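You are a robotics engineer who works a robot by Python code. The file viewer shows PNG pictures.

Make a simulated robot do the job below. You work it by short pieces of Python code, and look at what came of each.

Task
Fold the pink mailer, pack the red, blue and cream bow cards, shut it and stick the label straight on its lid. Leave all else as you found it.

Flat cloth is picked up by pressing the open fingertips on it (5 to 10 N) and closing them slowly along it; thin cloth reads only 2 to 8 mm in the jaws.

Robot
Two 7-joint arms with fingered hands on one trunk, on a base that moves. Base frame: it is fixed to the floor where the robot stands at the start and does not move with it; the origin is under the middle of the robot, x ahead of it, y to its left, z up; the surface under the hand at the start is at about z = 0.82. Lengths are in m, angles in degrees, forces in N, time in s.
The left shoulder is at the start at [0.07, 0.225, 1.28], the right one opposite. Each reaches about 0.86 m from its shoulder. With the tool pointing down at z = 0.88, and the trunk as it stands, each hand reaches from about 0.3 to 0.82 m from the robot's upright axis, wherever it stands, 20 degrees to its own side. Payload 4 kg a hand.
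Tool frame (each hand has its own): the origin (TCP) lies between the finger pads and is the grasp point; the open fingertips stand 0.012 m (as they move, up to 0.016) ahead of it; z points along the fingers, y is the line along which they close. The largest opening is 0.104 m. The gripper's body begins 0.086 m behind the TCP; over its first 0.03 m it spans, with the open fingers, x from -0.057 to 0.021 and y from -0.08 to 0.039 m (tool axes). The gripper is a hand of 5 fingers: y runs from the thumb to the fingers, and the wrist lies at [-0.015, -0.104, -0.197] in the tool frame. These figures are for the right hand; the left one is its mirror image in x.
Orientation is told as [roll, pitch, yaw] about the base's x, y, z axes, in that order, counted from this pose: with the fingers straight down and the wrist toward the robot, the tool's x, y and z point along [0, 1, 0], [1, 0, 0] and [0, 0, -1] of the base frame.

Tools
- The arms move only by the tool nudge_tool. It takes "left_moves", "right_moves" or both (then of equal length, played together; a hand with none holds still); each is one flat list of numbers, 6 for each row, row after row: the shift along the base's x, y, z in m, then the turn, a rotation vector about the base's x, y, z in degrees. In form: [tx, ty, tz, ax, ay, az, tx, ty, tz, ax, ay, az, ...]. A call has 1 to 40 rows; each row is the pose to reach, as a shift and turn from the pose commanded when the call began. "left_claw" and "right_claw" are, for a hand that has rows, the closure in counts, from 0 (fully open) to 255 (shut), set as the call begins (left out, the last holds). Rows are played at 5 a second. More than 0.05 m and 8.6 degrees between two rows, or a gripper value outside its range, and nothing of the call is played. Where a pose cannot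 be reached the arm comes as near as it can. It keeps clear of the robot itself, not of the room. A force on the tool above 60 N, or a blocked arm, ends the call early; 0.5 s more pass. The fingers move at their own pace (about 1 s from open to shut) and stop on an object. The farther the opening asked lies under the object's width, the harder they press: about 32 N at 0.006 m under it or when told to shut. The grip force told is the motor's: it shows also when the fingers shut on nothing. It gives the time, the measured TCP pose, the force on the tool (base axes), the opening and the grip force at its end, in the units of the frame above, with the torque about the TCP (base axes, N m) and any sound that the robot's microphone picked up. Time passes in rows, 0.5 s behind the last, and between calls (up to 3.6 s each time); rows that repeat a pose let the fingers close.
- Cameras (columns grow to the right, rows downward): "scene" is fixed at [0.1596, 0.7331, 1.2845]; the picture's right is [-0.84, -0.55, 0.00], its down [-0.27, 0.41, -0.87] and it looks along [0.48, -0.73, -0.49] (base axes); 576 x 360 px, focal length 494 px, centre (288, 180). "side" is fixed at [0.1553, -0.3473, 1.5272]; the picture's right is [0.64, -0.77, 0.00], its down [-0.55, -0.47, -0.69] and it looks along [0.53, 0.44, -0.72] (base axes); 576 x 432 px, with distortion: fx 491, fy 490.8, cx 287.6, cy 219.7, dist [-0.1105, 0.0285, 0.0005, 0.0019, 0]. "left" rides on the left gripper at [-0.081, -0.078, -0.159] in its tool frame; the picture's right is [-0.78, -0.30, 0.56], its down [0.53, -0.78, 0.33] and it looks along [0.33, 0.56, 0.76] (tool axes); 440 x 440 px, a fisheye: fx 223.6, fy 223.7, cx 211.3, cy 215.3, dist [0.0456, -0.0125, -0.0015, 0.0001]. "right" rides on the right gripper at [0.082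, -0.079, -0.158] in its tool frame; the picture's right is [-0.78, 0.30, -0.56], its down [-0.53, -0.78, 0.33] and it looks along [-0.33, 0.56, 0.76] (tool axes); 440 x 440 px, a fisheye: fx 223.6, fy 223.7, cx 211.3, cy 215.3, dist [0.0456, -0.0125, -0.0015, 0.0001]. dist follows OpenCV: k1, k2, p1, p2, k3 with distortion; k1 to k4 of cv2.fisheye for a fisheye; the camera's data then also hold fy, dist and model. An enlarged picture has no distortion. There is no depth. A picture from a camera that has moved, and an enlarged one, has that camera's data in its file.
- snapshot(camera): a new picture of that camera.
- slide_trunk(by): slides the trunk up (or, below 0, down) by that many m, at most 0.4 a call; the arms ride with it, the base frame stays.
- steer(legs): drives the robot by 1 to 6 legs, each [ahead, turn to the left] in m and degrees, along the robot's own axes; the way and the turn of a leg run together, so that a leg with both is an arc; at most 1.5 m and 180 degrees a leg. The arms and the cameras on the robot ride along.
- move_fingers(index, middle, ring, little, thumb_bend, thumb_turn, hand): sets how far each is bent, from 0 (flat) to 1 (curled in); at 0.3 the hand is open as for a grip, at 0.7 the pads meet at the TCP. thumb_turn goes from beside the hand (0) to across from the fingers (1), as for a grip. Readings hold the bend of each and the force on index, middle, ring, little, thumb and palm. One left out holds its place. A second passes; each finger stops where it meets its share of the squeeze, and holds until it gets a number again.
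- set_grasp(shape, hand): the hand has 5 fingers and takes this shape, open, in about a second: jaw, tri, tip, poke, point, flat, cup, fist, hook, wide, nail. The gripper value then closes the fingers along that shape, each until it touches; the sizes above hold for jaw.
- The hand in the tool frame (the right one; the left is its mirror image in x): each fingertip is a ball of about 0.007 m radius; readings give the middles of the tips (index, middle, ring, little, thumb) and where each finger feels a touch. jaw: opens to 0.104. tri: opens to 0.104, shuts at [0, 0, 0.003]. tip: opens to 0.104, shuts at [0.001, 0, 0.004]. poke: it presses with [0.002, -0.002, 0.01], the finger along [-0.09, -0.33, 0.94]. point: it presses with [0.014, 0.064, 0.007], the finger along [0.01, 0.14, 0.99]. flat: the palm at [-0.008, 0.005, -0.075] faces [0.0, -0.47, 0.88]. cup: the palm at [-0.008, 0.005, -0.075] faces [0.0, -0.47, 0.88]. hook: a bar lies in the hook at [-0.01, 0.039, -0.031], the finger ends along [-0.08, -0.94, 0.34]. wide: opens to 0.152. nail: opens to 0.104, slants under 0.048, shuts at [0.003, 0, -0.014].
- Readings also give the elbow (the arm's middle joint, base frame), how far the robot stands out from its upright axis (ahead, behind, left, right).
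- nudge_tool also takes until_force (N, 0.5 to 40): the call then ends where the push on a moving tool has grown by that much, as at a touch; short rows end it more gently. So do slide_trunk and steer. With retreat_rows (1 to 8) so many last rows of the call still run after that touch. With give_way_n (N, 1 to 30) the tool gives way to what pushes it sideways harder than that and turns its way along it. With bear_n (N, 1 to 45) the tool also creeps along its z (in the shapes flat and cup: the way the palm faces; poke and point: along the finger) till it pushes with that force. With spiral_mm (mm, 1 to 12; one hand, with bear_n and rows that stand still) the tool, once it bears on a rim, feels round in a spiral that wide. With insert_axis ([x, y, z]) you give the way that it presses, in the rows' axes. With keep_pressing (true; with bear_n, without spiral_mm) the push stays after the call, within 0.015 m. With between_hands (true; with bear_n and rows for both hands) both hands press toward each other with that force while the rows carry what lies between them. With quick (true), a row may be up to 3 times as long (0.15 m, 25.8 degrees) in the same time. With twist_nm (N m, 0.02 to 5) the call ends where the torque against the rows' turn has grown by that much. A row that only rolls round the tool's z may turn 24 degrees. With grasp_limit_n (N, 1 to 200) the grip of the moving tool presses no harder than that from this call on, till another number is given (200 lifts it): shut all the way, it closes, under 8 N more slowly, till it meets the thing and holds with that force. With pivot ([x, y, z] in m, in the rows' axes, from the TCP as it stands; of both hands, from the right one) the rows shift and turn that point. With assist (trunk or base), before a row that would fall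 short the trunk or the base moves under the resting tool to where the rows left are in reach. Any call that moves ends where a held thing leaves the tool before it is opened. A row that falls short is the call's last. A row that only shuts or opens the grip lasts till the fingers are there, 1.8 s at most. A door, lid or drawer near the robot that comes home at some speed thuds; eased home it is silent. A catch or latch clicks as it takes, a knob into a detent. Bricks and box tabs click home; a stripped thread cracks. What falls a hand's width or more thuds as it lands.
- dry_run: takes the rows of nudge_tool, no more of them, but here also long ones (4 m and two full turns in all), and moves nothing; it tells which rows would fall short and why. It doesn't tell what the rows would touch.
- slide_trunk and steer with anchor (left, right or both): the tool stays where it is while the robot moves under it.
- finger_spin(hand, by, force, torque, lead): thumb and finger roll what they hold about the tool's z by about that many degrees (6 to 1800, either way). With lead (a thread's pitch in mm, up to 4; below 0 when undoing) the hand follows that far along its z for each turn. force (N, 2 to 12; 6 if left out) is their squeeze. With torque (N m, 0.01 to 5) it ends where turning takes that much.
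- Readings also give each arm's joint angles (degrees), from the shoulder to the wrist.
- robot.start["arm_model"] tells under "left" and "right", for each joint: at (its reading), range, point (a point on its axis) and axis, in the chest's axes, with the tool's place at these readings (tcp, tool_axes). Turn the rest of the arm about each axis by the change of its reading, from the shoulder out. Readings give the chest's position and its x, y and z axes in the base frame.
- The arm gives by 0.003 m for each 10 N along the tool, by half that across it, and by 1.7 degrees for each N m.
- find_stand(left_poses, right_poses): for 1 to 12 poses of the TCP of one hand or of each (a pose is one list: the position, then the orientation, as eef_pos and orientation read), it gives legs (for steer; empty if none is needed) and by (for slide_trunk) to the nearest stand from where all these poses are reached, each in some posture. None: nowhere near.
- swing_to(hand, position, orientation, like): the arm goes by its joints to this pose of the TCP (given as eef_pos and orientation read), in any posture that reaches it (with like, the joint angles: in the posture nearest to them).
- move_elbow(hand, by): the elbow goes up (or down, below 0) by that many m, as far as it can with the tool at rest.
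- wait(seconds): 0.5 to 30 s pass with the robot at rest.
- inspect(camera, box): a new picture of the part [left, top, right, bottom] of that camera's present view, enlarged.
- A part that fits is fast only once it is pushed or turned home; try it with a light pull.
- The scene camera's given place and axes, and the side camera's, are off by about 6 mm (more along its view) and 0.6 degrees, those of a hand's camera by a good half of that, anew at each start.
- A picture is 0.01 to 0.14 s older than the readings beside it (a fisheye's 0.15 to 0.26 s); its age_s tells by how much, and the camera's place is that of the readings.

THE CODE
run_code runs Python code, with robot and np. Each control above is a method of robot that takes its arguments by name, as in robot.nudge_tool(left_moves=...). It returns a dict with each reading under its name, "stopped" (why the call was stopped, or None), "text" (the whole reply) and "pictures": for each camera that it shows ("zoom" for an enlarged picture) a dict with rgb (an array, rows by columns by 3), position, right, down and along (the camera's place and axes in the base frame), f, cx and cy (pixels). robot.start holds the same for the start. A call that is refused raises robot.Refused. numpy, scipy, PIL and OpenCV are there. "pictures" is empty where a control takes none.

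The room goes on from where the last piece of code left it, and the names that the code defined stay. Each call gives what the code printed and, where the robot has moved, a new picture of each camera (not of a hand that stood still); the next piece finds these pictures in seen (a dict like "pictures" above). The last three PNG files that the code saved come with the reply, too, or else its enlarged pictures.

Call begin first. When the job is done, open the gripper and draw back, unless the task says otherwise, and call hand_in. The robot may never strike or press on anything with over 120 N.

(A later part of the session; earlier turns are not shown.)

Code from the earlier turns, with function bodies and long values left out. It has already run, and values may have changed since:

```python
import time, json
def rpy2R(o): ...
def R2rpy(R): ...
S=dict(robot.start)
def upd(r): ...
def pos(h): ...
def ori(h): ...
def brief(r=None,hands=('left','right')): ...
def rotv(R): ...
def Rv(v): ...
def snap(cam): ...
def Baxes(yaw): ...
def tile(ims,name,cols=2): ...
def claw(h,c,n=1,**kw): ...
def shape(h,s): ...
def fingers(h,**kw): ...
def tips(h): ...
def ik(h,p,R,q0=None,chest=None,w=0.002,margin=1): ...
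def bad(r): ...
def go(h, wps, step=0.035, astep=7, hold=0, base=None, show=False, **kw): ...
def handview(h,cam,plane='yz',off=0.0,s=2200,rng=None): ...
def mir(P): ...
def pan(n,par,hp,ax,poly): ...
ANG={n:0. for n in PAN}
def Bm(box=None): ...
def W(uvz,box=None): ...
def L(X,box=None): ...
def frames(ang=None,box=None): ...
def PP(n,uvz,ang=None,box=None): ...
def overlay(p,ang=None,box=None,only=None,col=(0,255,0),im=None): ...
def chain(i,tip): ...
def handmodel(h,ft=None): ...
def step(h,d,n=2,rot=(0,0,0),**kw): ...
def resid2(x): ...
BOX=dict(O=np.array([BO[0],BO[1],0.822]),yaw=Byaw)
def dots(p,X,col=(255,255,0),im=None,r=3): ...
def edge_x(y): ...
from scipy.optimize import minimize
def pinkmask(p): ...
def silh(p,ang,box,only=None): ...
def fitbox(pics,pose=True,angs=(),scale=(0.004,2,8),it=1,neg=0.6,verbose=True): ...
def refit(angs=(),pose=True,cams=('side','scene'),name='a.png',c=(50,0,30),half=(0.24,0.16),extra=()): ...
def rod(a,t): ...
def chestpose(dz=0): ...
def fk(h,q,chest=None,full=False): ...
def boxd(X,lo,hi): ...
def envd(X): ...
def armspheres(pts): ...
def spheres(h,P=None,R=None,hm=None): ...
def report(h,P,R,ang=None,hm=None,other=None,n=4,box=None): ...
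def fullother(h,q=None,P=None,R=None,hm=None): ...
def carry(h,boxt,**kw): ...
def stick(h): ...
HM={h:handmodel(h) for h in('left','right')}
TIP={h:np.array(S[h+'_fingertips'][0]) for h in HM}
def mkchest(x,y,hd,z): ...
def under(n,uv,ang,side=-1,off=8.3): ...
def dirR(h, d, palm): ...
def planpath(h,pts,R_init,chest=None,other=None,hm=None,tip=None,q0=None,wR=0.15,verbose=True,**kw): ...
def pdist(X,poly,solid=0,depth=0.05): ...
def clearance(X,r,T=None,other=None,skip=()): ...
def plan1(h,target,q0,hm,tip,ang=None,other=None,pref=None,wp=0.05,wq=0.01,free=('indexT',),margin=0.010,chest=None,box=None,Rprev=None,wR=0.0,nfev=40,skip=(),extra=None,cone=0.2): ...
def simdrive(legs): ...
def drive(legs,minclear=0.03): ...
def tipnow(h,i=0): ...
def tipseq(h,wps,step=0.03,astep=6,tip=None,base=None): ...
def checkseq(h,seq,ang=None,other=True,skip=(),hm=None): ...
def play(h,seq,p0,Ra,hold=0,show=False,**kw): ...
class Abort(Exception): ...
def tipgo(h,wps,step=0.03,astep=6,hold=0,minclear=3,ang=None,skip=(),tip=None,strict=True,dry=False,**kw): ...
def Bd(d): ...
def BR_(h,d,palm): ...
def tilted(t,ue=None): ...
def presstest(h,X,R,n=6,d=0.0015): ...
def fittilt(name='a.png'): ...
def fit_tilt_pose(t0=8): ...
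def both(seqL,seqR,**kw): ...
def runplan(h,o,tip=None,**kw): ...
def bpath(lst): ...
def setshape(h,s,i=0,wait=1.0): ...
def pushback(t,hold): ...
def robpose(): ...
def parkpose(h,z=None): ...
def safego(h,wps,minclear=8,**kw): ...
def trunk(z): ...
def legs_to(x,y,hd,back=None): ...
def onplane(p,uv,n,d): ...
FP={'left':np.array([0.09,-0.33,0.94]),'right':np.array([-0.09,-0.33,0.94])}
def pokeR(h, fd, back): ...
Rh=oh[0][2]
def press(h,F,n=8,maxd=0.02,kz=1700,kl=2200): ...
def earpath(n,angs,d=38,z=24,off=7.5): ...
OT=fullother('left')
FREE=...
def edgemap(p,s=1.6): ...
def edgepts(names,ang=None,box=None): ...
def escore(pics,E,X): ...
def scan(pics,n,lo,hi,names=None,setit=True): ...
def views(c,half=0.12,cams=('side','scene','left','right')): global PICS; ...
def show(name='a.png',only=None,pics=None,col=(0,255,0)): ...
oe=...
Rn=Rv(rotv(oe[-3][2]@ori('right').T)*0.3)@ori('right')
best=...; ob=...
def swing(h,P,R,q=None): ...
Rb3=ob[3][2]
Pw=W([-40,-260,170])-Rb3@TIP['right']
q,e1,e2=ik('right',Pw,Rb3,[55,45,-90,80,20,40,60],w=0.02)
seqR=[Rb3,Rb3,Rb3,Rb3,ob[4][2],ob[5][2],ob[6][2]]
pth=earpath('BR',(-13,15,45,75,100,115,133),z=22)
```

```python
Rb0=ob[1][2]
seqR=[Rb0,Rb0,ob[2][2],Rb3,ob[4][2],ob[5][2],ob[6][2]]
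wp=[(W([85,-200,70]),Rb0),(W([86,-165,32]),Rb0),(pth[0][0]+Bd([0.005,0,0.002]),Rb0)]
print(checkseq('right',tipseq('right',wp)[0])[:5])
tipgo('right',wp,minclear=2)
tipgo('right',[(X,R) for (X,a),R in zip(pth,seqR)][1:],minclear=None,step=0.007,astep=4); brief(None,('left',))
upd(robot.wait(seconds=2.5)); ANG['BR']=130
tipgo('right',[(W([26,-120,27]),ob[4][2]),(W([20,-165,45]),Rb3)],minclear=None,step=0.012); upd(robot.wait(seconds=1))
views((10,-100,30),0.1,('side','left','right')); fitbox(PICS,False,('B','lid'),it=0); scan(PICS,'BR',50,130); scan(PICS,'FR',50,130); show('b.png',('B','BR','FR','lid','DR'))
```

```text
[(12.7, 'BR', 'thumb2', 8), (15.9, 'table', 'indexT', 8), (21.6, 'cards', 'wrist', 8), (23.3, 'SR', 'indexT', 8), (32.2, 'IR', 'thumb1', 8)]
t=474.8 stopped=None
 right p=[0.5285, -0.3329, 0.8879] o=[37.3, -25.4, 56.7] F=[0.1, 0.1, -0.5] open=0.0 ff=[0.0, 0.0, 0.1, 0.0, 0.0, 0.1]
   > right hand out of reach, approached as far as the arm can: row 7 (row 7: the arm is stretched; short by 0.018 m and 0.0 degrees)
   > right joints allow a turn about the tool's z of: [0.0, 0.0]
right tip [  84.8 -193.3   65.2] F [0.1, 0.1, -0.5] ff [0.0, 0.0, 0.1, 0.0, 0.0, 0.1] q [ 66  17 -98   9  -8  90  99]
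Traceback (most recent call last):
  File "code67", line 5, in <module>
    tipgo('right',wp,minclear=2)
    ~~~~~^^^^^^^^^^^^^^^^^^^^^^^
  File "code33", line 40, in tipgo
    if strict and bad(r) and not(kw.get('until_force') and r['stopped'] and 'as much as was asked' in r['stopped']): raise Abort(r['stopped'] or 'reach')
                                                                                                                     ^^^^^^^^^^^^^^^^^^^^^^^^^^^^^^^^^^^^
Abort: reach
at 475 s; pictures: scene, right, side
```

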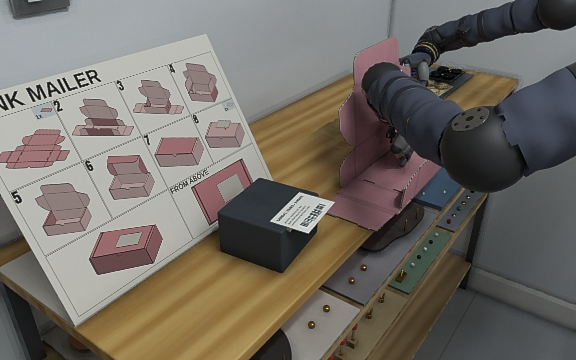

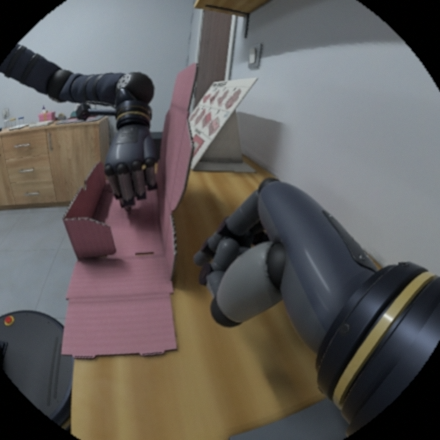

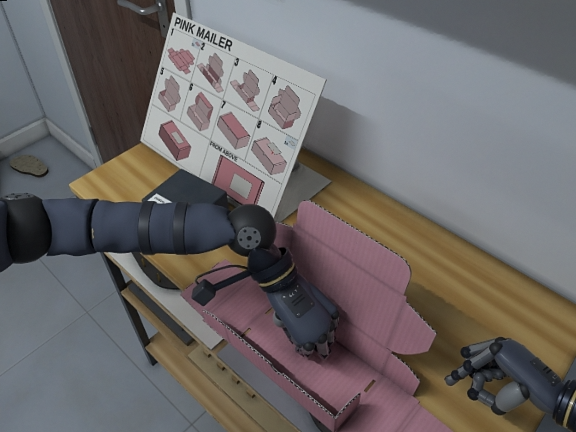

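```python
def unpress(h,up=0.012):
    f=np.array(S[h+'_wrist_force']); d=min(0.014,max(0,f[2])/1700+0.001)
    upd(robot.nudge_tool(**{h+'_moves':[0,0,d*0.5,0,0,0, 0,0,d,0,0,0, 0,0,d+up*0.4,0,0,0, 0,0,d+up,0,0,0]}))
def hold(h,uv,R,F,z0=14):
    tipgo(h,[(W([uv[0],uv[1],z0]),R)],minclear=None,step=0.02); tipgo(h,[(W([uv[0],uv[1],7]),R)],minclear=None,step=0.003); press(h,F,n=10)
unpress('left')
r=upd(robot.slide_trunk(by=-0.09,anchor='both')); brief(r); print(S['chest position'],S['left_elbow'],S['right_elbow'])
hold('left',(5,15),Rh,12)
tipgo('right',wp[1:],minclear=2)
tipgo('right',[(X,R) for (X,a),R in zip(pth,seqR)][1:],minclear=None,step=0.007,astep=4); brief(None,('left',))
upd(robot.wait(seconds=2.5)); ANG['BR']=130
tipgo('right',[(W([26,-120,27]),ob[4][2]),(W([20,-165,45]),Rb3)],minclear=None,step=0.012); upd(robot.wait(seconds=1))
views((10,-100,30),0.1,('side','left','right')); fitbox(PICS,False,('B','lid'),it=0); scan(PICS,'BR',50,130); scan(PICS,'FR',50,130); show('b.png',('B','BR','FR','lid','DR'))
```

```text
t=478.9 stopped=None
 left p=[0.4563, -0.1285, 0.8433] o=[6.2, -2.9, -99.1] F=[-0.7, 0.0, -0.4] open=0.0001 ff=[0.0, 0.0, 0.0, 0.0, 0.0, 0.0]
 right p=[0.5309, -0.3328, 0.8868] o=[37.5, -25.2, 56.6] F=[0.7, 0.3, 0.6] open=0.0 ff=[0.1, 0.0, 0.0, 0.1, 0.0, 0.0]
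[-0.0729, -0.1418, 1.1412] [0.2714, 0.2243, 1.0033] [0.2596, -0.5462, 1.0805]
left tip [ 3.  17.  13.2] F [-0.3, 0.2, -0.6] ff [0.0, 0.0, 0.0, 0.0, 0.0, 0.0] q [ 60  32 -65  90  90 -66 -52]
left tip [ 6.1 16.9  8. ] F [-1.0, -0.1, 3.4] ff [3.8, 0.1, 0.0, 0.0, 0.1, 0.1] q [ 59  32 -65  89  91 -66 -54]
left press [ 5.9 15.8  7.7] [0.46, 1.22, 11.61] [12.1, 0.0, 0.0, 0.0, 0.0, 0.1] 0.005
right tip [  82.5 -141.    24.5] F [-0.3, -0.5, 0.1] ff [0.0, 0.0, 0.0, 0.0, 0.1, 0.0] q [  74   29 -102   42   -7   70  106]
right tip [ 30.8 -86.3  25.3] F [-1.1, -1.6, 0.1] ff [1.2, 0.4, 0.1, 0.0, 0.0, 0.0] q [ 44  48 -72  94   9  17  74]
t=489.1 stopped=None
 left p=[0.4571, -0.1176, 0.8338] o=[6.6, -3.2, -99.2] F=[0.5, -0.1, 11.5] open=0.0001 ff=[11.0, 0.0, 0.0, 0.0, 0.0, 0.0]
right tip [  18.7 -167.7   43.8] F [-0.6, 0.5, -0.3] ff [0.0, 0.0, 0.0, 0.1, 0.1, 0.0] q [ 71  51 -98  78  -5  49 105]
BOX [ 0.4491 -0.1336  0.822 ] -2.08 edge u -38.7 {'F': 87, 'B': np.float64(82.6), 'BR': 130, 'FR': 89, 'lid': np.float64(2.8), 'T': 2}
BR [(2.35, 100.5), (1.02, 120.0), (0.45, 67.5)]
FR [(2.08, 96.0), (1.06, 77.0)]
at 495 s; pictures: scene, right, left, side, b.png
```

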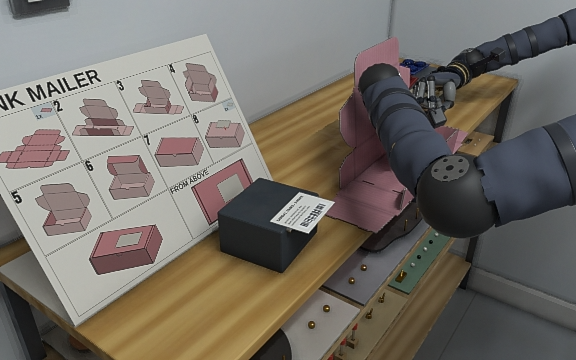

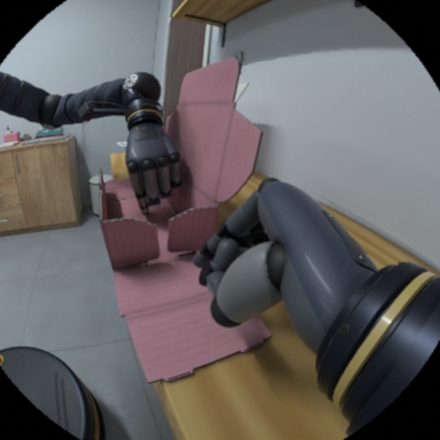

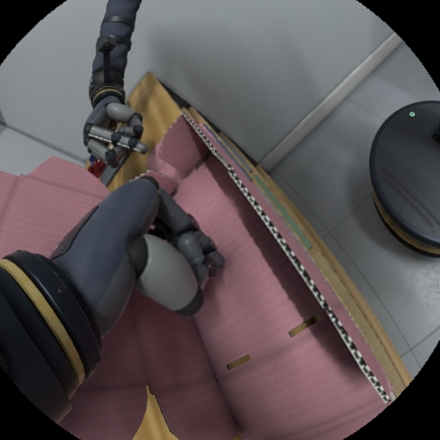

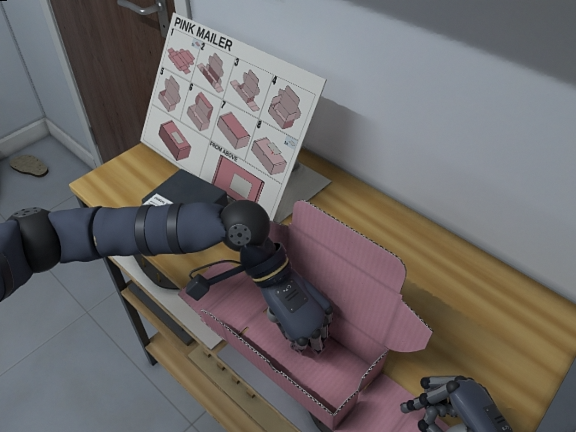

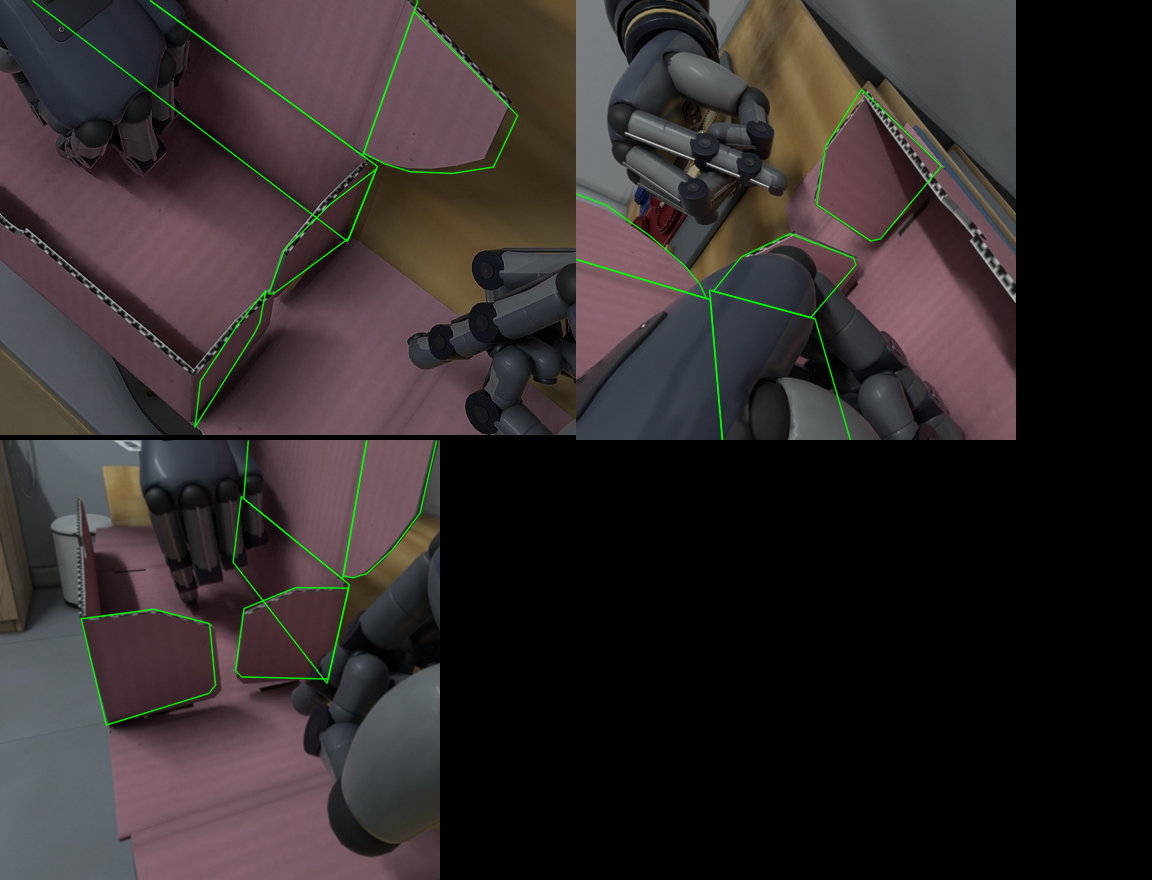

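```python
SLOT=np.concatenate([np.c_[np.linspace(su*19.5,su*43,8),np.full(8,sv_*(101.5+d)),np.full(8,0.5)] for su in(1,-1) for sv_ in(1,-1) for d in(-1.6,1.6)])
def fitall(pics,angs,pose=True,names=None,slots=True,w=0.5,sig=(4,1.6),verbose=True):
    names=names or list(FREE)
    M=[np.where(m<0,0.6*m,m) for m in map(pinkmask,pics)]
    for s in sig:
        E=[edgemap(p,s) for p in pics]; B0=dict(BOX); A0=dict(ANG); k=3*pose
        def un(z):
            b=dict(B0)
            if pose: b['O']=B0['O']+[z[0]*0.0015,z[1]*0.0015,0]; b['yaw']=B0['yaw']+z[2]*0.6
            return {n:A0[n]+z[k+i]*(1.5 if n in('B','lid','F') else 3) for i,n in enumerate(angs)},b
        def f(z):
            a,b=un(z); X=edgepts(names,a,b)
            if slots: X=np.r_[X,W(SLOT,b)]
            return -escore(pics,E,X)-w*sum(m[silh(p,a,b)>0].sum() for p,m in zip(pics,M))/20000+0.0004*(z@z)
        n=k+len(angs)
        z=minimize(f,np.zeros(n),method='Nelder-Mead',options=dict(initial_simplex=np.vstack([np.zeros(n),np.eye(n)*s/3]),xatol=0.05,fatol=0.001,maxfev=90*n,adaptive=True)).x
        a,b=un(z); BOX.update(b); ANG.update(a)
    if verbose: state()
def state(): print('BOX',BOX['O'],round(BOX['yaw'],2),'edge u',round((edge_x(BOX['O'][1])-BOX['O'][0])*1000,1),{k:round(float(v),1) for k,v in ANG.items() if v})
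ANG.update(BR=98,FR=90,B=85,lid=0)
views((10,-30,50),0.17,('side','left','right','scene')); t0=time.time(); fitall(PICS,('B','lid','F','BR','FR')); print(time.time()-t0,S['left_fingertips'][0]); show()
```

```text
BOX [ 0.4496 -0.13    0.822 ] -1.32 edge u -39.0 {'F': 86.4, 'B': 85.0, 'BR': 96.2, 'FR': 89.9, 'lid': -2.0, 'T': 2.0}
3.409780979156494 [-0.0043, -0.0074, -0.0006]
at 495 s; pictures: a.png
```

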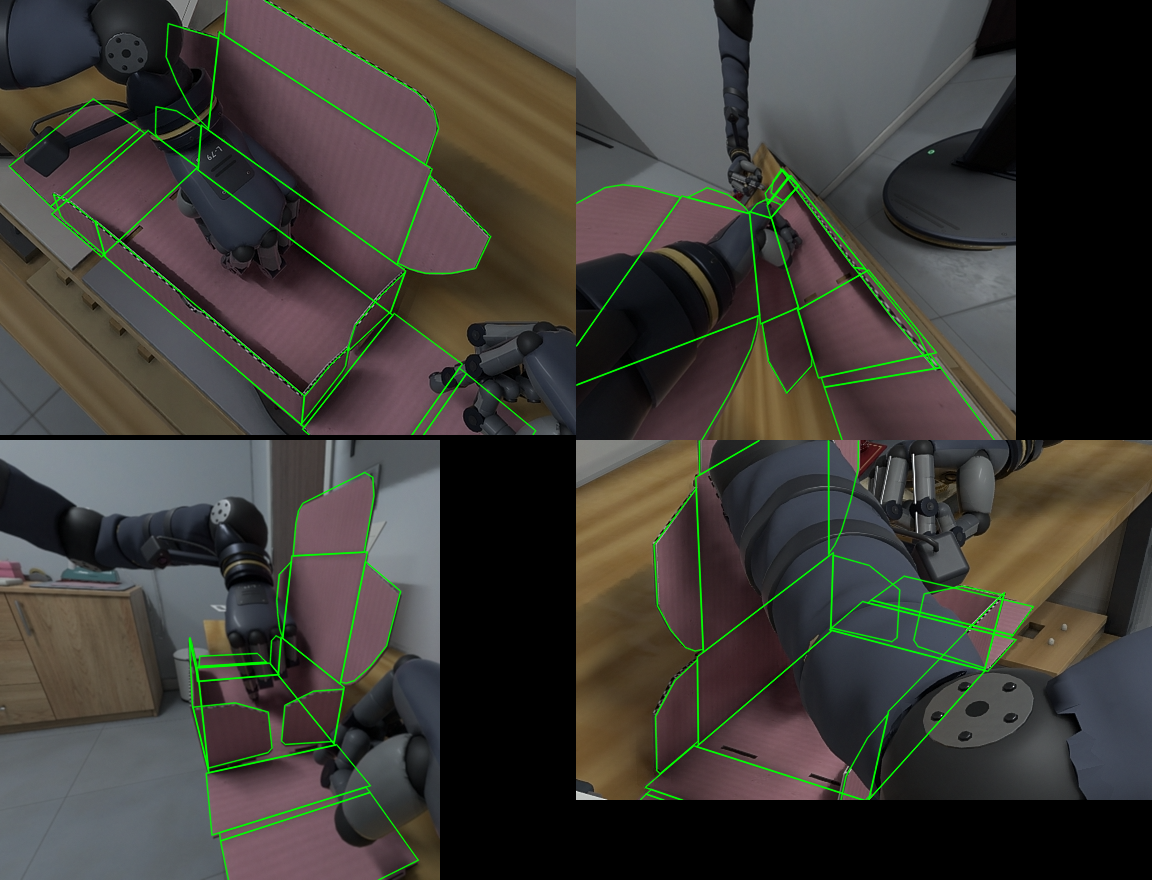

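```python
SOLID={n:1 for n in('F',)}
OT=fullother('left')
pth=[(under('F',(-59-50,-60),{'F':t},off=7.5),{'F':t}) for t in(75,96)]
o,c=planpath('right',pth,pokeR('right',[0.7,0.4,-0.55],[-0.2,0.8,0.6]),other=OT,wR=0.3,q0=S['right_joint angles'])
SOLID={}
Rw=o[1][2]
tipgo('right',[(W([-40,-200,90]),None),(W([-110,-130,80]),Rw),(W([-90,-60,50]),Rw)])
for u_ in(-70,-66,-63,-60):
    tipgo('right',[(W([u_,-60,50]),Rw)],minclear=None,step=0.003,hold=2)
views((-30,-60,30),0.11,('side','left','right')); scan(PICS,'F',75,105,['F','FR','FL']); show('a.png',('F','FR','FL'))
for k in range(4):
    upd(robot.wait(seconds=5)); print(S['right_finger forces'][0],S['right_mean force'],np.round(L(tipnow('right')),1))
tipgo('right',[(W([-90,-60,50]),Rw)],minclear=None,step=0.006); upd(robot.wait(seconds=3))
views((-30,-60,30),0.11,('side','left','right')); scan(PICS,'F',75,105,['F','FR','FL']); show('b.png',('F','FR','FL'))
```

```text
{'F': 75} tip [-79. -60.  46.] dir [0.12 0.97 0.22] palm [ 0.69  0.07 -0.72] q [ 26  53 -58 115 -23  21  29] err 0 c 0 indexT-F -0; index2-F 2; middle2-F 10; ring2-F 11
{'F': 96} tip [-61. -60.  51.] dir [0.12 0.97 0.22] palm [ 0.69  0.07 -0.72] q [ 29  52 -59 112 -23  22  31] err 0 c 0 indexT-F -0; index2-F 4; thumb1-F 12; thumb1-FR 12
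right tip [-88.3 -61.6  50. ] F [-0.6, 0.3, -0.1] ff [0.0, 0.1, 0.1, 0.0, 0.0, 0.1] q [ 36  57 -72 117   4  18   6]
right tip [-69.7 -58.7  48.8] F [-0.3, -0.2, -1.0] ff [0.4, 0.0, 0.0, 0.0, 0.1, 0.1] q [ 39  55 -73 114   3  19   8]
right tip [-66.7 -62.5  50. ] F [-0.8, 0.2, 0.2] ff [0.6, 0.0, 0.1, 0.0, 0.0, 0.1] q [ 40  55 -73 113   3  20   9]
right tip [-62.4 -60.   49.5] F [-1.7, -1.1, -0.4] ff [2.2, 0.0, 0.0, 0.0, 0.0, 0.1] q [ 41  55 -74 112   3  21  10]
right tip [-61.7 -60.   54. ] F [-3.1, 0.9, 0.8] ff [2.4, 0.0, 0.1, 0.1, 0.0, 0.1] q [ 41  55 -74 112   3  20  10]
F [(2.09, 94.0), (1.4, 101.0), (1.25, 82.5)]
1.6 [-2.19, -0.01, 0.22] [-60.1 -61.   50.1]
1.8 [-1.49, -0.22, -0.11] [-59.6 -61.4  50.9]
1.0 [-1.29, -0.41, -0.22] [-59.3 -59.2  51.3]
0.5 [-1.41, 0.28, 0.2] [-59.9 -59.2  51.2]
right tip [-88.6 -58.2  51.2] F [-0.5, 0.2, -0.5] ff [0.1, 0.0, 0.0, 0.1, 0.0, 0.0] q [ 36  57 -71 117   3  18   6]
F [(1.9, 93.0), (1.31, 100.5), (0.99, 83.0)]
at 530 s; pictures: scene, right, side, a.png, b.png
```

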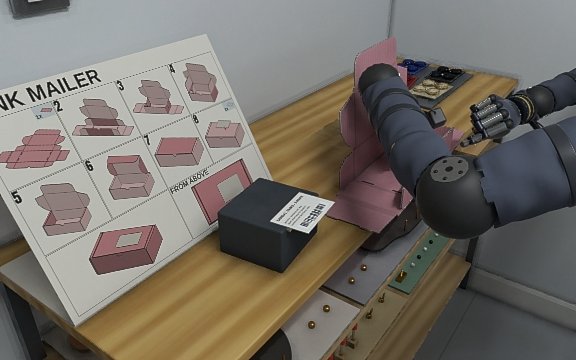

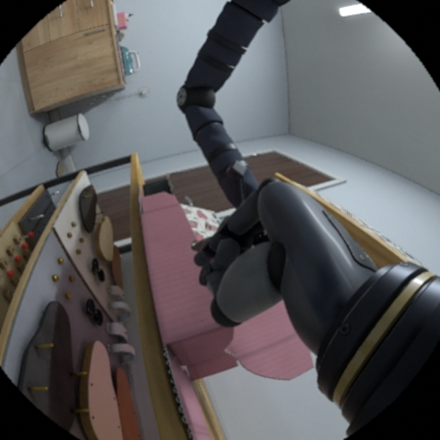

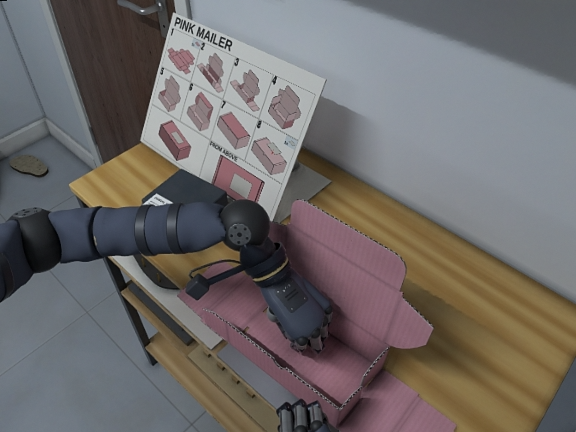

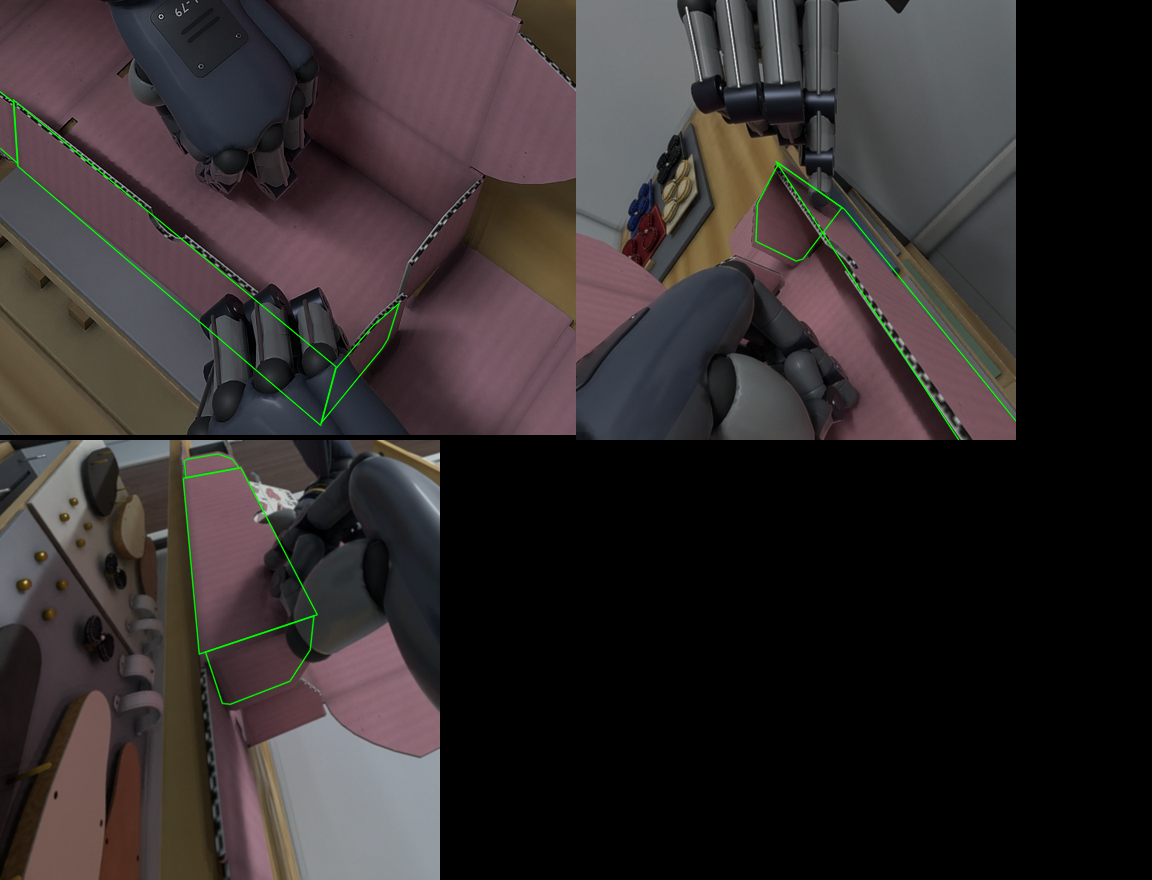

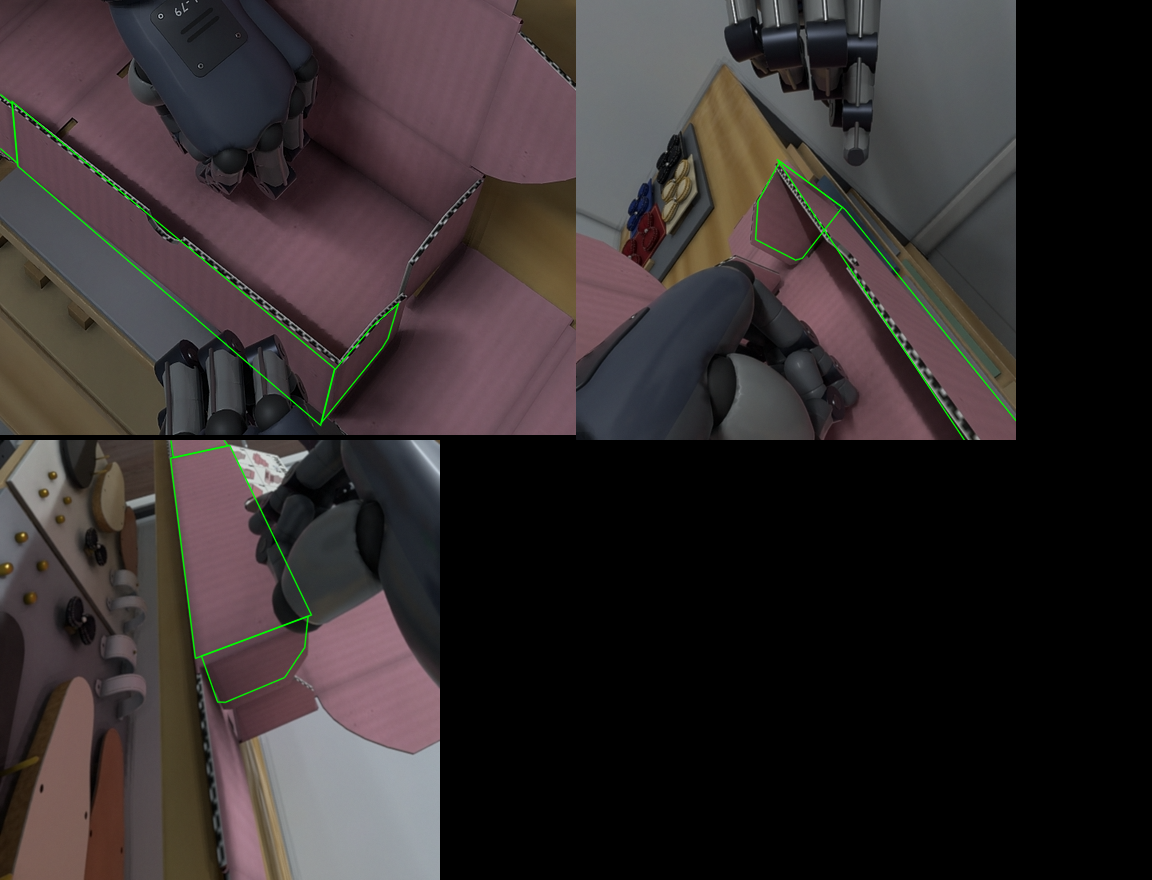

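```python
views((10,-30,50),0.17,('side','left','right','scene')); fitall(PICS,('B','lid','F','BR','FR'))
SOLID={n:1 for n in('B','lid','DR')}
pth=[(under('B',(59+48,-90),{'B':t},off=7.5),{'B':t}) for t in(75,91)]
o,c=planpath('right',pth,Rb0,other=fullother('left'),wR=0.3,q0=[74,29,-102,42,-7,70,106])
SOLID={}
print(report('left',pos('left'),ori('left'),{'B':91},n=6))
```

```text
BOX [ 0.4532 -0.1297  0.822 ] 0.1 edge u -42.6 {'F': 90.8, 'B': 86.2, 'BR': 95.6, 'FR': 88.8, 'lid': -2.8, 'T': 2.0}
{'B': 75} tip [ 79. -90.  44.] dir [ 0.18  0.98 -0.12] palm [-0.86  0.1  -0.49] q [  72   10 -103   14   -3   87  132] err 0 c 3 indexT-B -0; index2-B 3; thumb2-DR 6; index2-lid 7
{'B': 91} tip [ 66. -90.  48.] dir [ 0.13  0.99 -0.11] palm [-0.88  0.06 -0.48] q [  72   12 -102   18   -5   88  132] err 0 c 0 indexT-B -0; index2-B 5; indexT-lid 9; index2-lid 9
palm-lid 0; indexT-base 2; wrist-DL 4; wrist-lid 4; indexT-table 4; wrist-T 5
at 530 s; pictures: 1043_zoom.png, 1045_zoom.png, 1047_zoom.png
```

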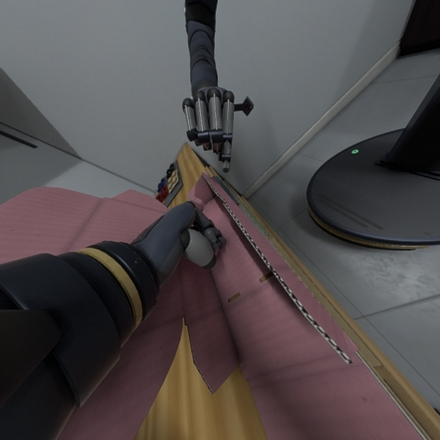

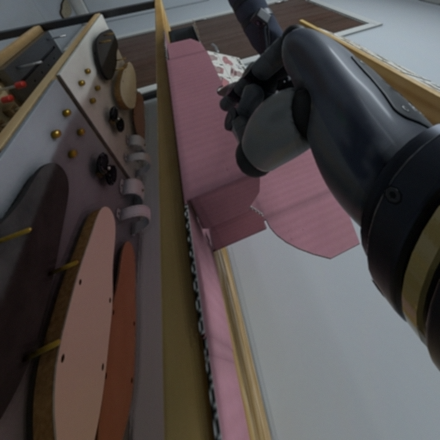

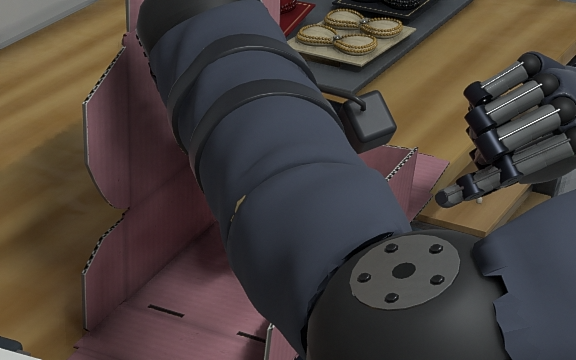

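```python
unpress('left')
tipgo('left',[(W([-5,25,100]),None),(W([-60,170,130]),None)],minclear=2)
Rhr=Bm()@rpy2R([0,0,90])
tipgo('right',[(W([-110,-130,110]),None),(W([-40,-150,140]),Rhr)])
shape('right','jaw'); claw('right',255,8,grasp_limit_n=15); HM['right']=handmodel('right'); TIP['right']=np.zeros(3); print(S['right_fingertips'])
views((10,0,50),0.2,('side','left','right','scene')); fitall(PICS,('B','lid','F','BR','FR')); show('b.png')
for a in(0,8): 
    R=Bm()@Rv([0,-a,0])@rpy2R([0,0,90]); print(report('right',W([-8,-20,12])-R@TIP['right'],R,n=10))
```

```text
left tip [-60.7 171.7 131.4] F [-0.3, 0.3, -0.7] ff [0.0, 0.0, 0.0, 0.0, 0.1, 0.0] q [ 60  59 -51 108 109 -78 -55]
right tip [ -41.3 -149.   138.6] F [0.0, 0.9, -0.2] ff [0.1, 0.0, 0.0, 0.0, 0.0, 0.1] q [ 117   43 -124  100  -39   49  120]
[[0.0047, 0.0181, 0.0043], [-0.0109, 0.0028, 0.0039], [-0.0281, 0.003, 0.0009], [-0.0418, 0.0065, -0.0119], [0.0004, -0.0038, 0.0023]]
BOX [ 0.4521 -0.1296  0.822 ] 0.05 edge u -41.5 {'F': 91.9, 'B': 85.7, 'BR': 95.7, 'FR': 87.9, 'lid': -2.4, 'T': 2.0}
indexT-base -0; middleT-base 0; thumbT-base 1; indexT-table 2; middleT-table 2; thumbT-table 3; ringT-base 3; index2-base 4; middle2-base 4; ringT-table 5
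indexT-base -1; thumbT-base 1; indexT-table 1; middleT-base 2; thumbT-table 3; index2-base 4; middleT-table 4; index2-table 6; middle2-base 6; ringT-base 7
at 545 s; pictures: scene, right, left, side, b.png
```

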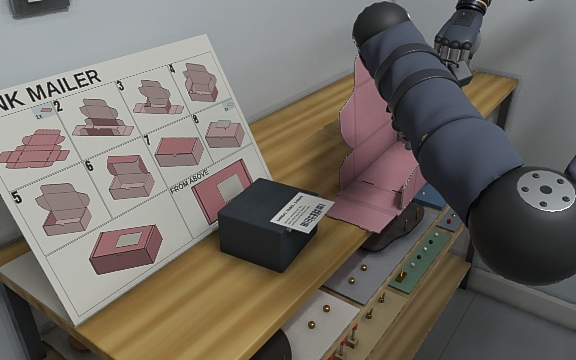

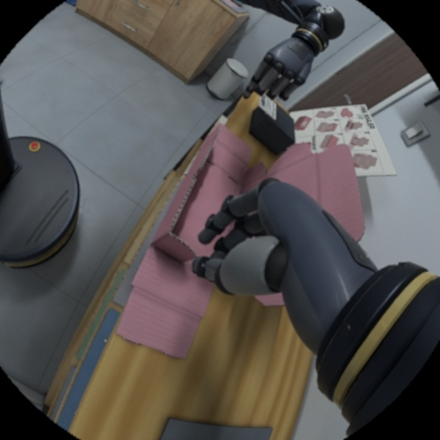

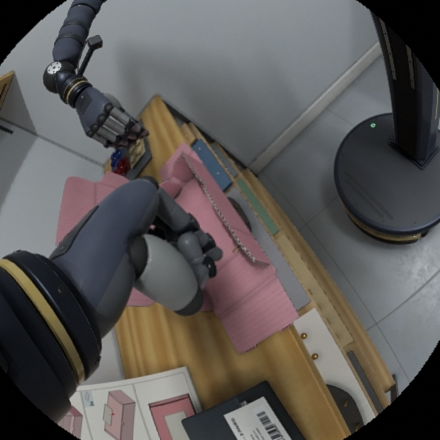

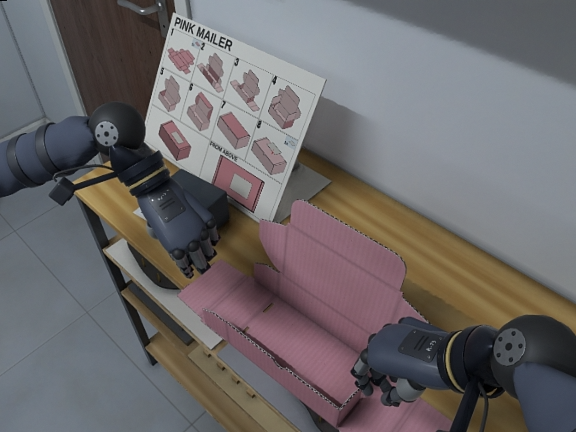

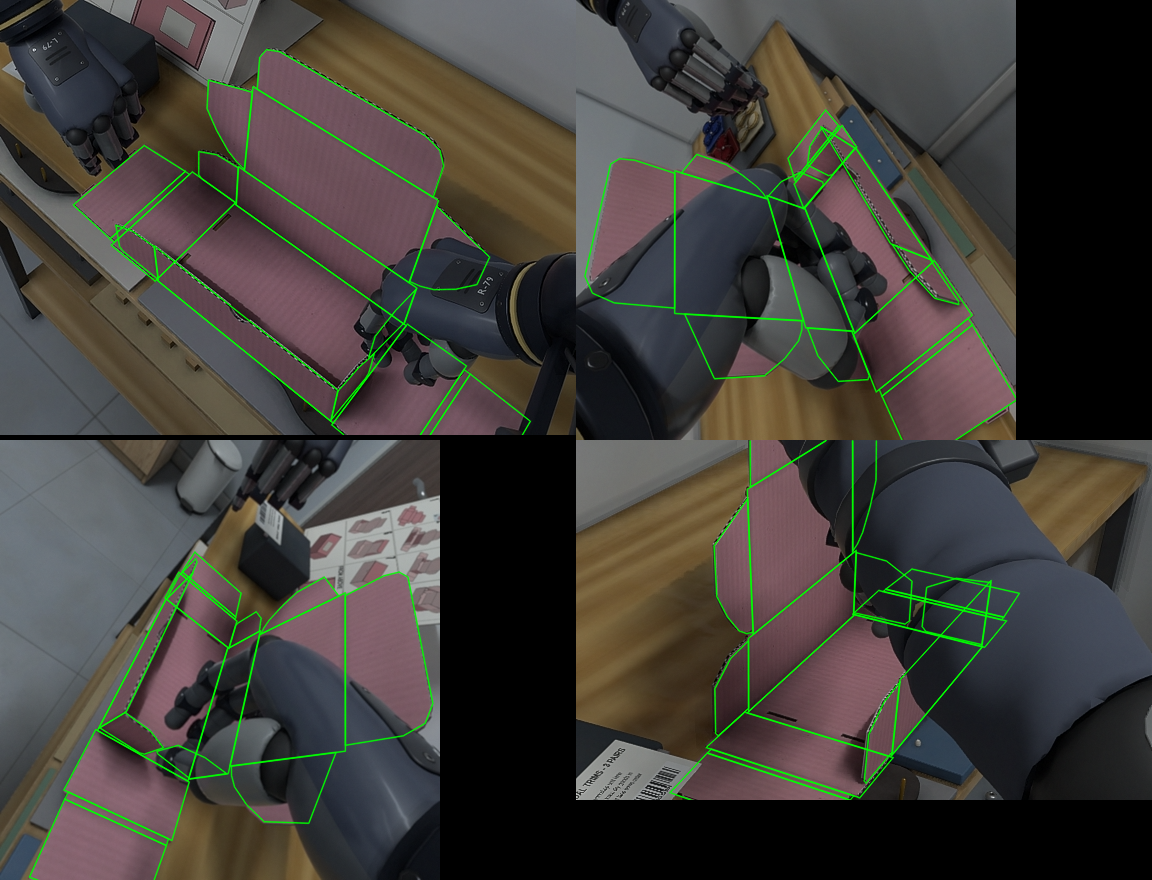

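```python
def holdj(h,uv,R,F):
    tipgo(h,[(W([uv[0],uv[1],110]),R),(W([uv[0],uv[1],20]),R)],minclear=2); tipgo(h,[(W([uv[0],uv[1],11.5]),R)],minclear=None,step=0.003); press(h,F,n=10,kz=2500)
holdj('right',(-8,-20),Rhr,12); print(S['right_fingertips'])
HM['left']=handmodel('left'); TIP['left']=np.array([-0.002,0.001,0.0033]); print(S['left_fingertips'])
OT=fullother('right')
SOLID={'FL':1}
oe,c=planpath('left',earpath('FL',(-20,15,45,75,100,115,130),z=21),pokeR('left',[0.55,-0.4,-0.7],[-0.1,-0.85,0.45]),other=OT,wR=0.2,q0=[24,52,-66,87,-2,53,-1]); print(c,[np.round(x[2]@FP['left']@Bm(),2) for x in oe[::2]])
SOLID={'BL':1}
ob,c=planpath('left',earpath('BL',(-18,15,45,75,100,115,130),z=22),pokeR('left',[-0.3,-0.1,-0.95],[0.3,-0.9,0]),other=OT,wR=0.2,q0=[67,22,-115,29,8,75,94]); print(c,[np.round(x[2]@FP['left']@Bm(),2) for x in ob[::2]])
SOLID={}
```

```text
right tip [-12.4 -13.7  16.1] F [1.0, -0.3, 0.5] ff [0.0, 0.0, 0.0, 0.0, 0.1, 0.1] q [ 100   20 -124   86  -41   33  123]
right tip [-14.5 -14.5  10.4] F [-1.0, 0.2, 2.2] ff [0.0, 0.0, 0.0, 0.1, 0.0, 0.0] q [ 100   19 -124   86  -41   33  122]
right press [-14.4 -12.4   8.8] [1.13, 0.17, 12.5] [22.0, 0.0, 0.0, 0.0, 0.0, 0.0] 0.0065
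[[0.0064, 0.0057, 0.0036], [-0.0122, 0.0022, 0.004], [-0.0281, 0.003, 0.0009], [-0.0418, 0.0065, -0.0119], [-0.0011, 0.0005, 0.0014]]
[[-0.0035, 0.0003, 0.003], [0.0095, -0.0034, -0.0465], [0.0249, -0.007, -0.0541], [0.0372, -0.0079, -0.0628], [-0.0058, -0.0037, -0.0411]]
{'FL': -20} tip [-78. 139.  22.] dir [ 0.1  -0.97  0.21] palm [ 0.64 -0.1  -0.76] q [ 28  70 -64 106   2  42  12] err 0 c 0 indexT-FL 0; index2-FL 4; middle2-FL 8; ring1-FL 10
{'FL': 15} tip [-56. 144.  21.] dir [ 0.14 -0.97  0.17] palm [ 0.63 -0.04 -0.77] q [ 30  69 -64 104   1  39  15] err 0 c 0 indexT-FL 1; index2-FL 4; indexT-SL 12
{'FL': 45} tip [-37. 138.  20.] dir [ 0.16 -0.99  0.03] palm [ 0.6   0.07 -0.8 ] q [ 42  69 -72 106 -10  30  29] err 0 c 2 indexT-FL 1; index2-FL 2; middle1-FL 10; indexT-SL 11
{'FL': 75} tip [-24. 123.  20.] dir [-0.   -1.    0.01] palm [ 0.72 -0.01 -0.69] q [ 45  64 -72  99 -16  39  25] err 0 c 9 indexT-FL 0; index2-FL 1; middle1-FL 5; middle1-F 10
{'FL': 100} tip [-20. 106.  20.] dir [ 0.36 -0.93  0.13] palm [ 0.11 -0.1  -0.99] q [ 48  63 -78 101   0  27  56] err 0 c 70 index2-FL -1; indexT-FL -1; thumb1-PL 10; thumb1-SL 10
{'FL': 115} tip [-21.  96.  20.] dir [ 0.48 -0.87  0.09] palm [-0.17 -0.2  -0.96] q [ 52  62 -83 101   5  23  70] err 0 c 11 indexT-FL -1; index2-FL -1; indexT-base 12
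{'FL': 130} tip [-24.  87.  20.] dir [ 0.49 -0.87  0.08] palm [-0.27 -0.24 -0.93] q [ 53  61 -85 101   6  23  76] err 0 c 2 indexT-FL -2; index2-FL -0; thumb2-FL 11; thumb2-F 11
93.86449342189526 [array([ 0.7 , -0.37, -0.61]), array([ 0.69, -0.21, -0.69]), array([ 0.29, -0.34, -0.9 ]), array([-0.04, -0.45, -0.89])]
{'BL': -18} tip [ 79. 139.  21.] dir [-0.14 -0.92 -0.37] palm [-0.47  0.39 -0.79] q [  79   14 -124   13   -5   95  100] err 0 c 7 indexT-BL -2; index2-BL 1; thumb2-BL 3
{'BL': 15} tip [ 58. 144.  22.] dir [-0.13 -0.91 -0.4 ] palm [-0.53  0.4  -0.75] q [  86   23 -127   34   -6   85  105] err 0 c 1 indexT-BL -2; index2-BL -0
{'BL': 45} tip [ 39. 138.  24.] dir [-0.05 -0.87 -0.49] palm [-0.76  0.35 -0.55] q [  89   26 -132   44   -5   78  124] err 0 c 10 indexT-BL -1; index2-BL -1; index0-DL 11
{'BL': 75} tip [ 26. 123.  25.] dir [ 0.18 -0.77 -0.61] palm [-0.95  0.01 -0.3 ] q [  96   35 -134   65   -7   57  153] err 0 c 24 indexT-BL -1; index2-BL -1; index1-B 9
{'BL': 100} tip [ 22. 106.  25.] dir [ 0.53 -0.61 -0.6 ] palm [-0.85 -0.42 -0.32] q [ 104   44 -140   91   -1   21  163] err 0 c 19 indexT-BL -1; index2-BL -0; index1-B 11; little1-SL 12
{'BL': 115} tip [23. 96. 25.] dir [ 0.69 -0.5  -0.52] palm [-0.71 -0.59 -0.38] q [ 100   50 -135  102    2    2  159] err 0 c 5 indexT-BL -1; index2-BL -0; index1-B 11; little1-SL 12
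{'BL': 130} tip [27. 87. 24.] dir [ 0.83 -0.35 -0.45] palm [-0.54 -0.72 -0.44] q [  90   54 -124  111   -1  -19  159] err 0 c 6 indexT-BL -1; index2-BL -0; index1-B 11; little1-SL 12
71.63770689196015 [array([-0.41,  0.1 , -0.91]), array([-0.68,  0.11, -0.73]), array([-0.65, -0.52, -0.55]), array([-0.28, -0.73, -0.62])]
at 552 s; pictures: scene, right, side
```

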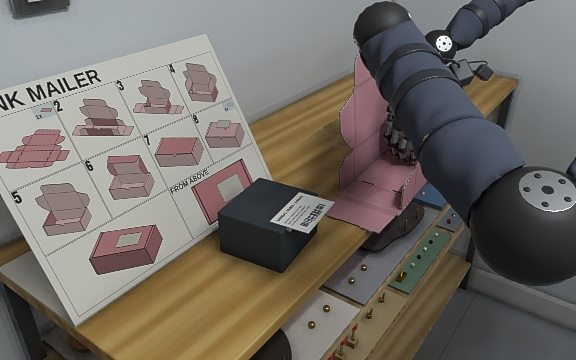

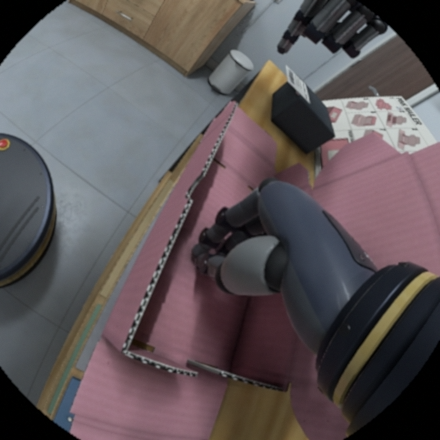

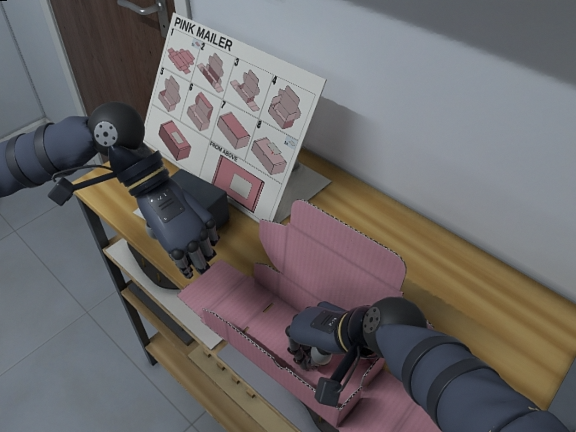

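```python
def slerp(Ra,Rb,t): return Rv(rotv(Rb@Ra.T)*t)@Ra
pth=earpath('FL',(-20,15,45,75,100,112,122),z=21)
seqR=[oe[0][2],oe[1][2],slerp(oe[2][2],oe[4][2],0.2),slerp(oe[2][2],oe[4][2],0.7),oe[5][2],oe[5][2],oe[6][2]]
for (X,a),R in zip(pth,seqR): print(a,report('left',X-R@TIP['left'],R,a,other=OT,n=5))
wp=[(W([-130,170,90]),seqR[0]),(W([-110,140,25]),seqR[0])]
tipgo('left',wp,minclear=8)
tipgo('left',[(X,R) for (X,a),R in zip(pth,seqR)],minclear=None,step=0.007,astep=4); brief(None,('right',))
upd(robot.wait(seconds=5))
tipgo('left',[(W([-22,120,25]),seqR[4]),(W([-30,165,45]),seqR[4])],minclear=None,step=0.012); upd(robot.wait(seconds=1))
ANG['FL']=92
views((-10,70,40),0.13,('side','left','right','scene')); scan(PICS,'FL',60,130); fitall(PICS,('B','F','FL')); show()
```

```text
{'FL': -20} indexT-FL 0; index2-FL 4; middle2-FL 8; ring1-FL 10
{'FL': 15} indexT-FL 1; index2-FL 4; indexT-SL 12
{'FL': 45} indexT-FL 1; index2-FL 2; middle1-FL 9; indexT-SL 11
{'FL': 75} index2-FL -0; indexT-FL 0; middle1-FL 7; thumb1-IL 10; indexT-SL 11
{'FL': 100} indexT-FL -1; index2-FL -0; indexT-base 12; indexT-SL 12
{'FL': 112} indexT-FL -1; index2-FL -1; indexT-base 12
{'FL': 122} indexT-FL -1; index2-FL -0
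left tip [-112.4  141.3   23.9] F [-0.4, 0.0, -0.3] ff [0.0, 0.0, 0.0, 0.0, 0.0, 0.0] q [ -12   54  -12  111  143  -49 -137]
left tip [-21.   91.4  21. ] F [0.0, 0.5, 0.7] ff [0.8, 0.1, 0.0, 0.0, 0.0, 0.0] q [ 24  54 -44 100 136 -31 -64]
t=562.7 stopped=None
 right p=[0.444, -0.1475, 0.8344] o=[-0.2, -0.1, 90.2] F=[1.1, 0.1, 12.9] open=0.0 ff=[22.1, 0.1, 0.0, 0.0, 0.1, 0.0]
left tip [-31.6 165.9  44.6] F [-0.4, -0.4, 0.3] ff [0.0, 0.0, 0.1, 0.0, 0.1, 0.0] q [ 15  62 -32 102 144 -37 -75]
FL [(3.0, 95.0), (2.28, 120.5), (2.11, 113.0)]
BOX [ 0.4533 -0.1296  0.822 ] 0.12 edge u -42.7 {'F': 86.6, 'B': 86.4, 'BR': 95.7, 'FL': 96.4, 'FR': 87.9, 'lid': -2.4, 'T': 2.0}
at 571 s; pictures: scene, left, side, a.png
```

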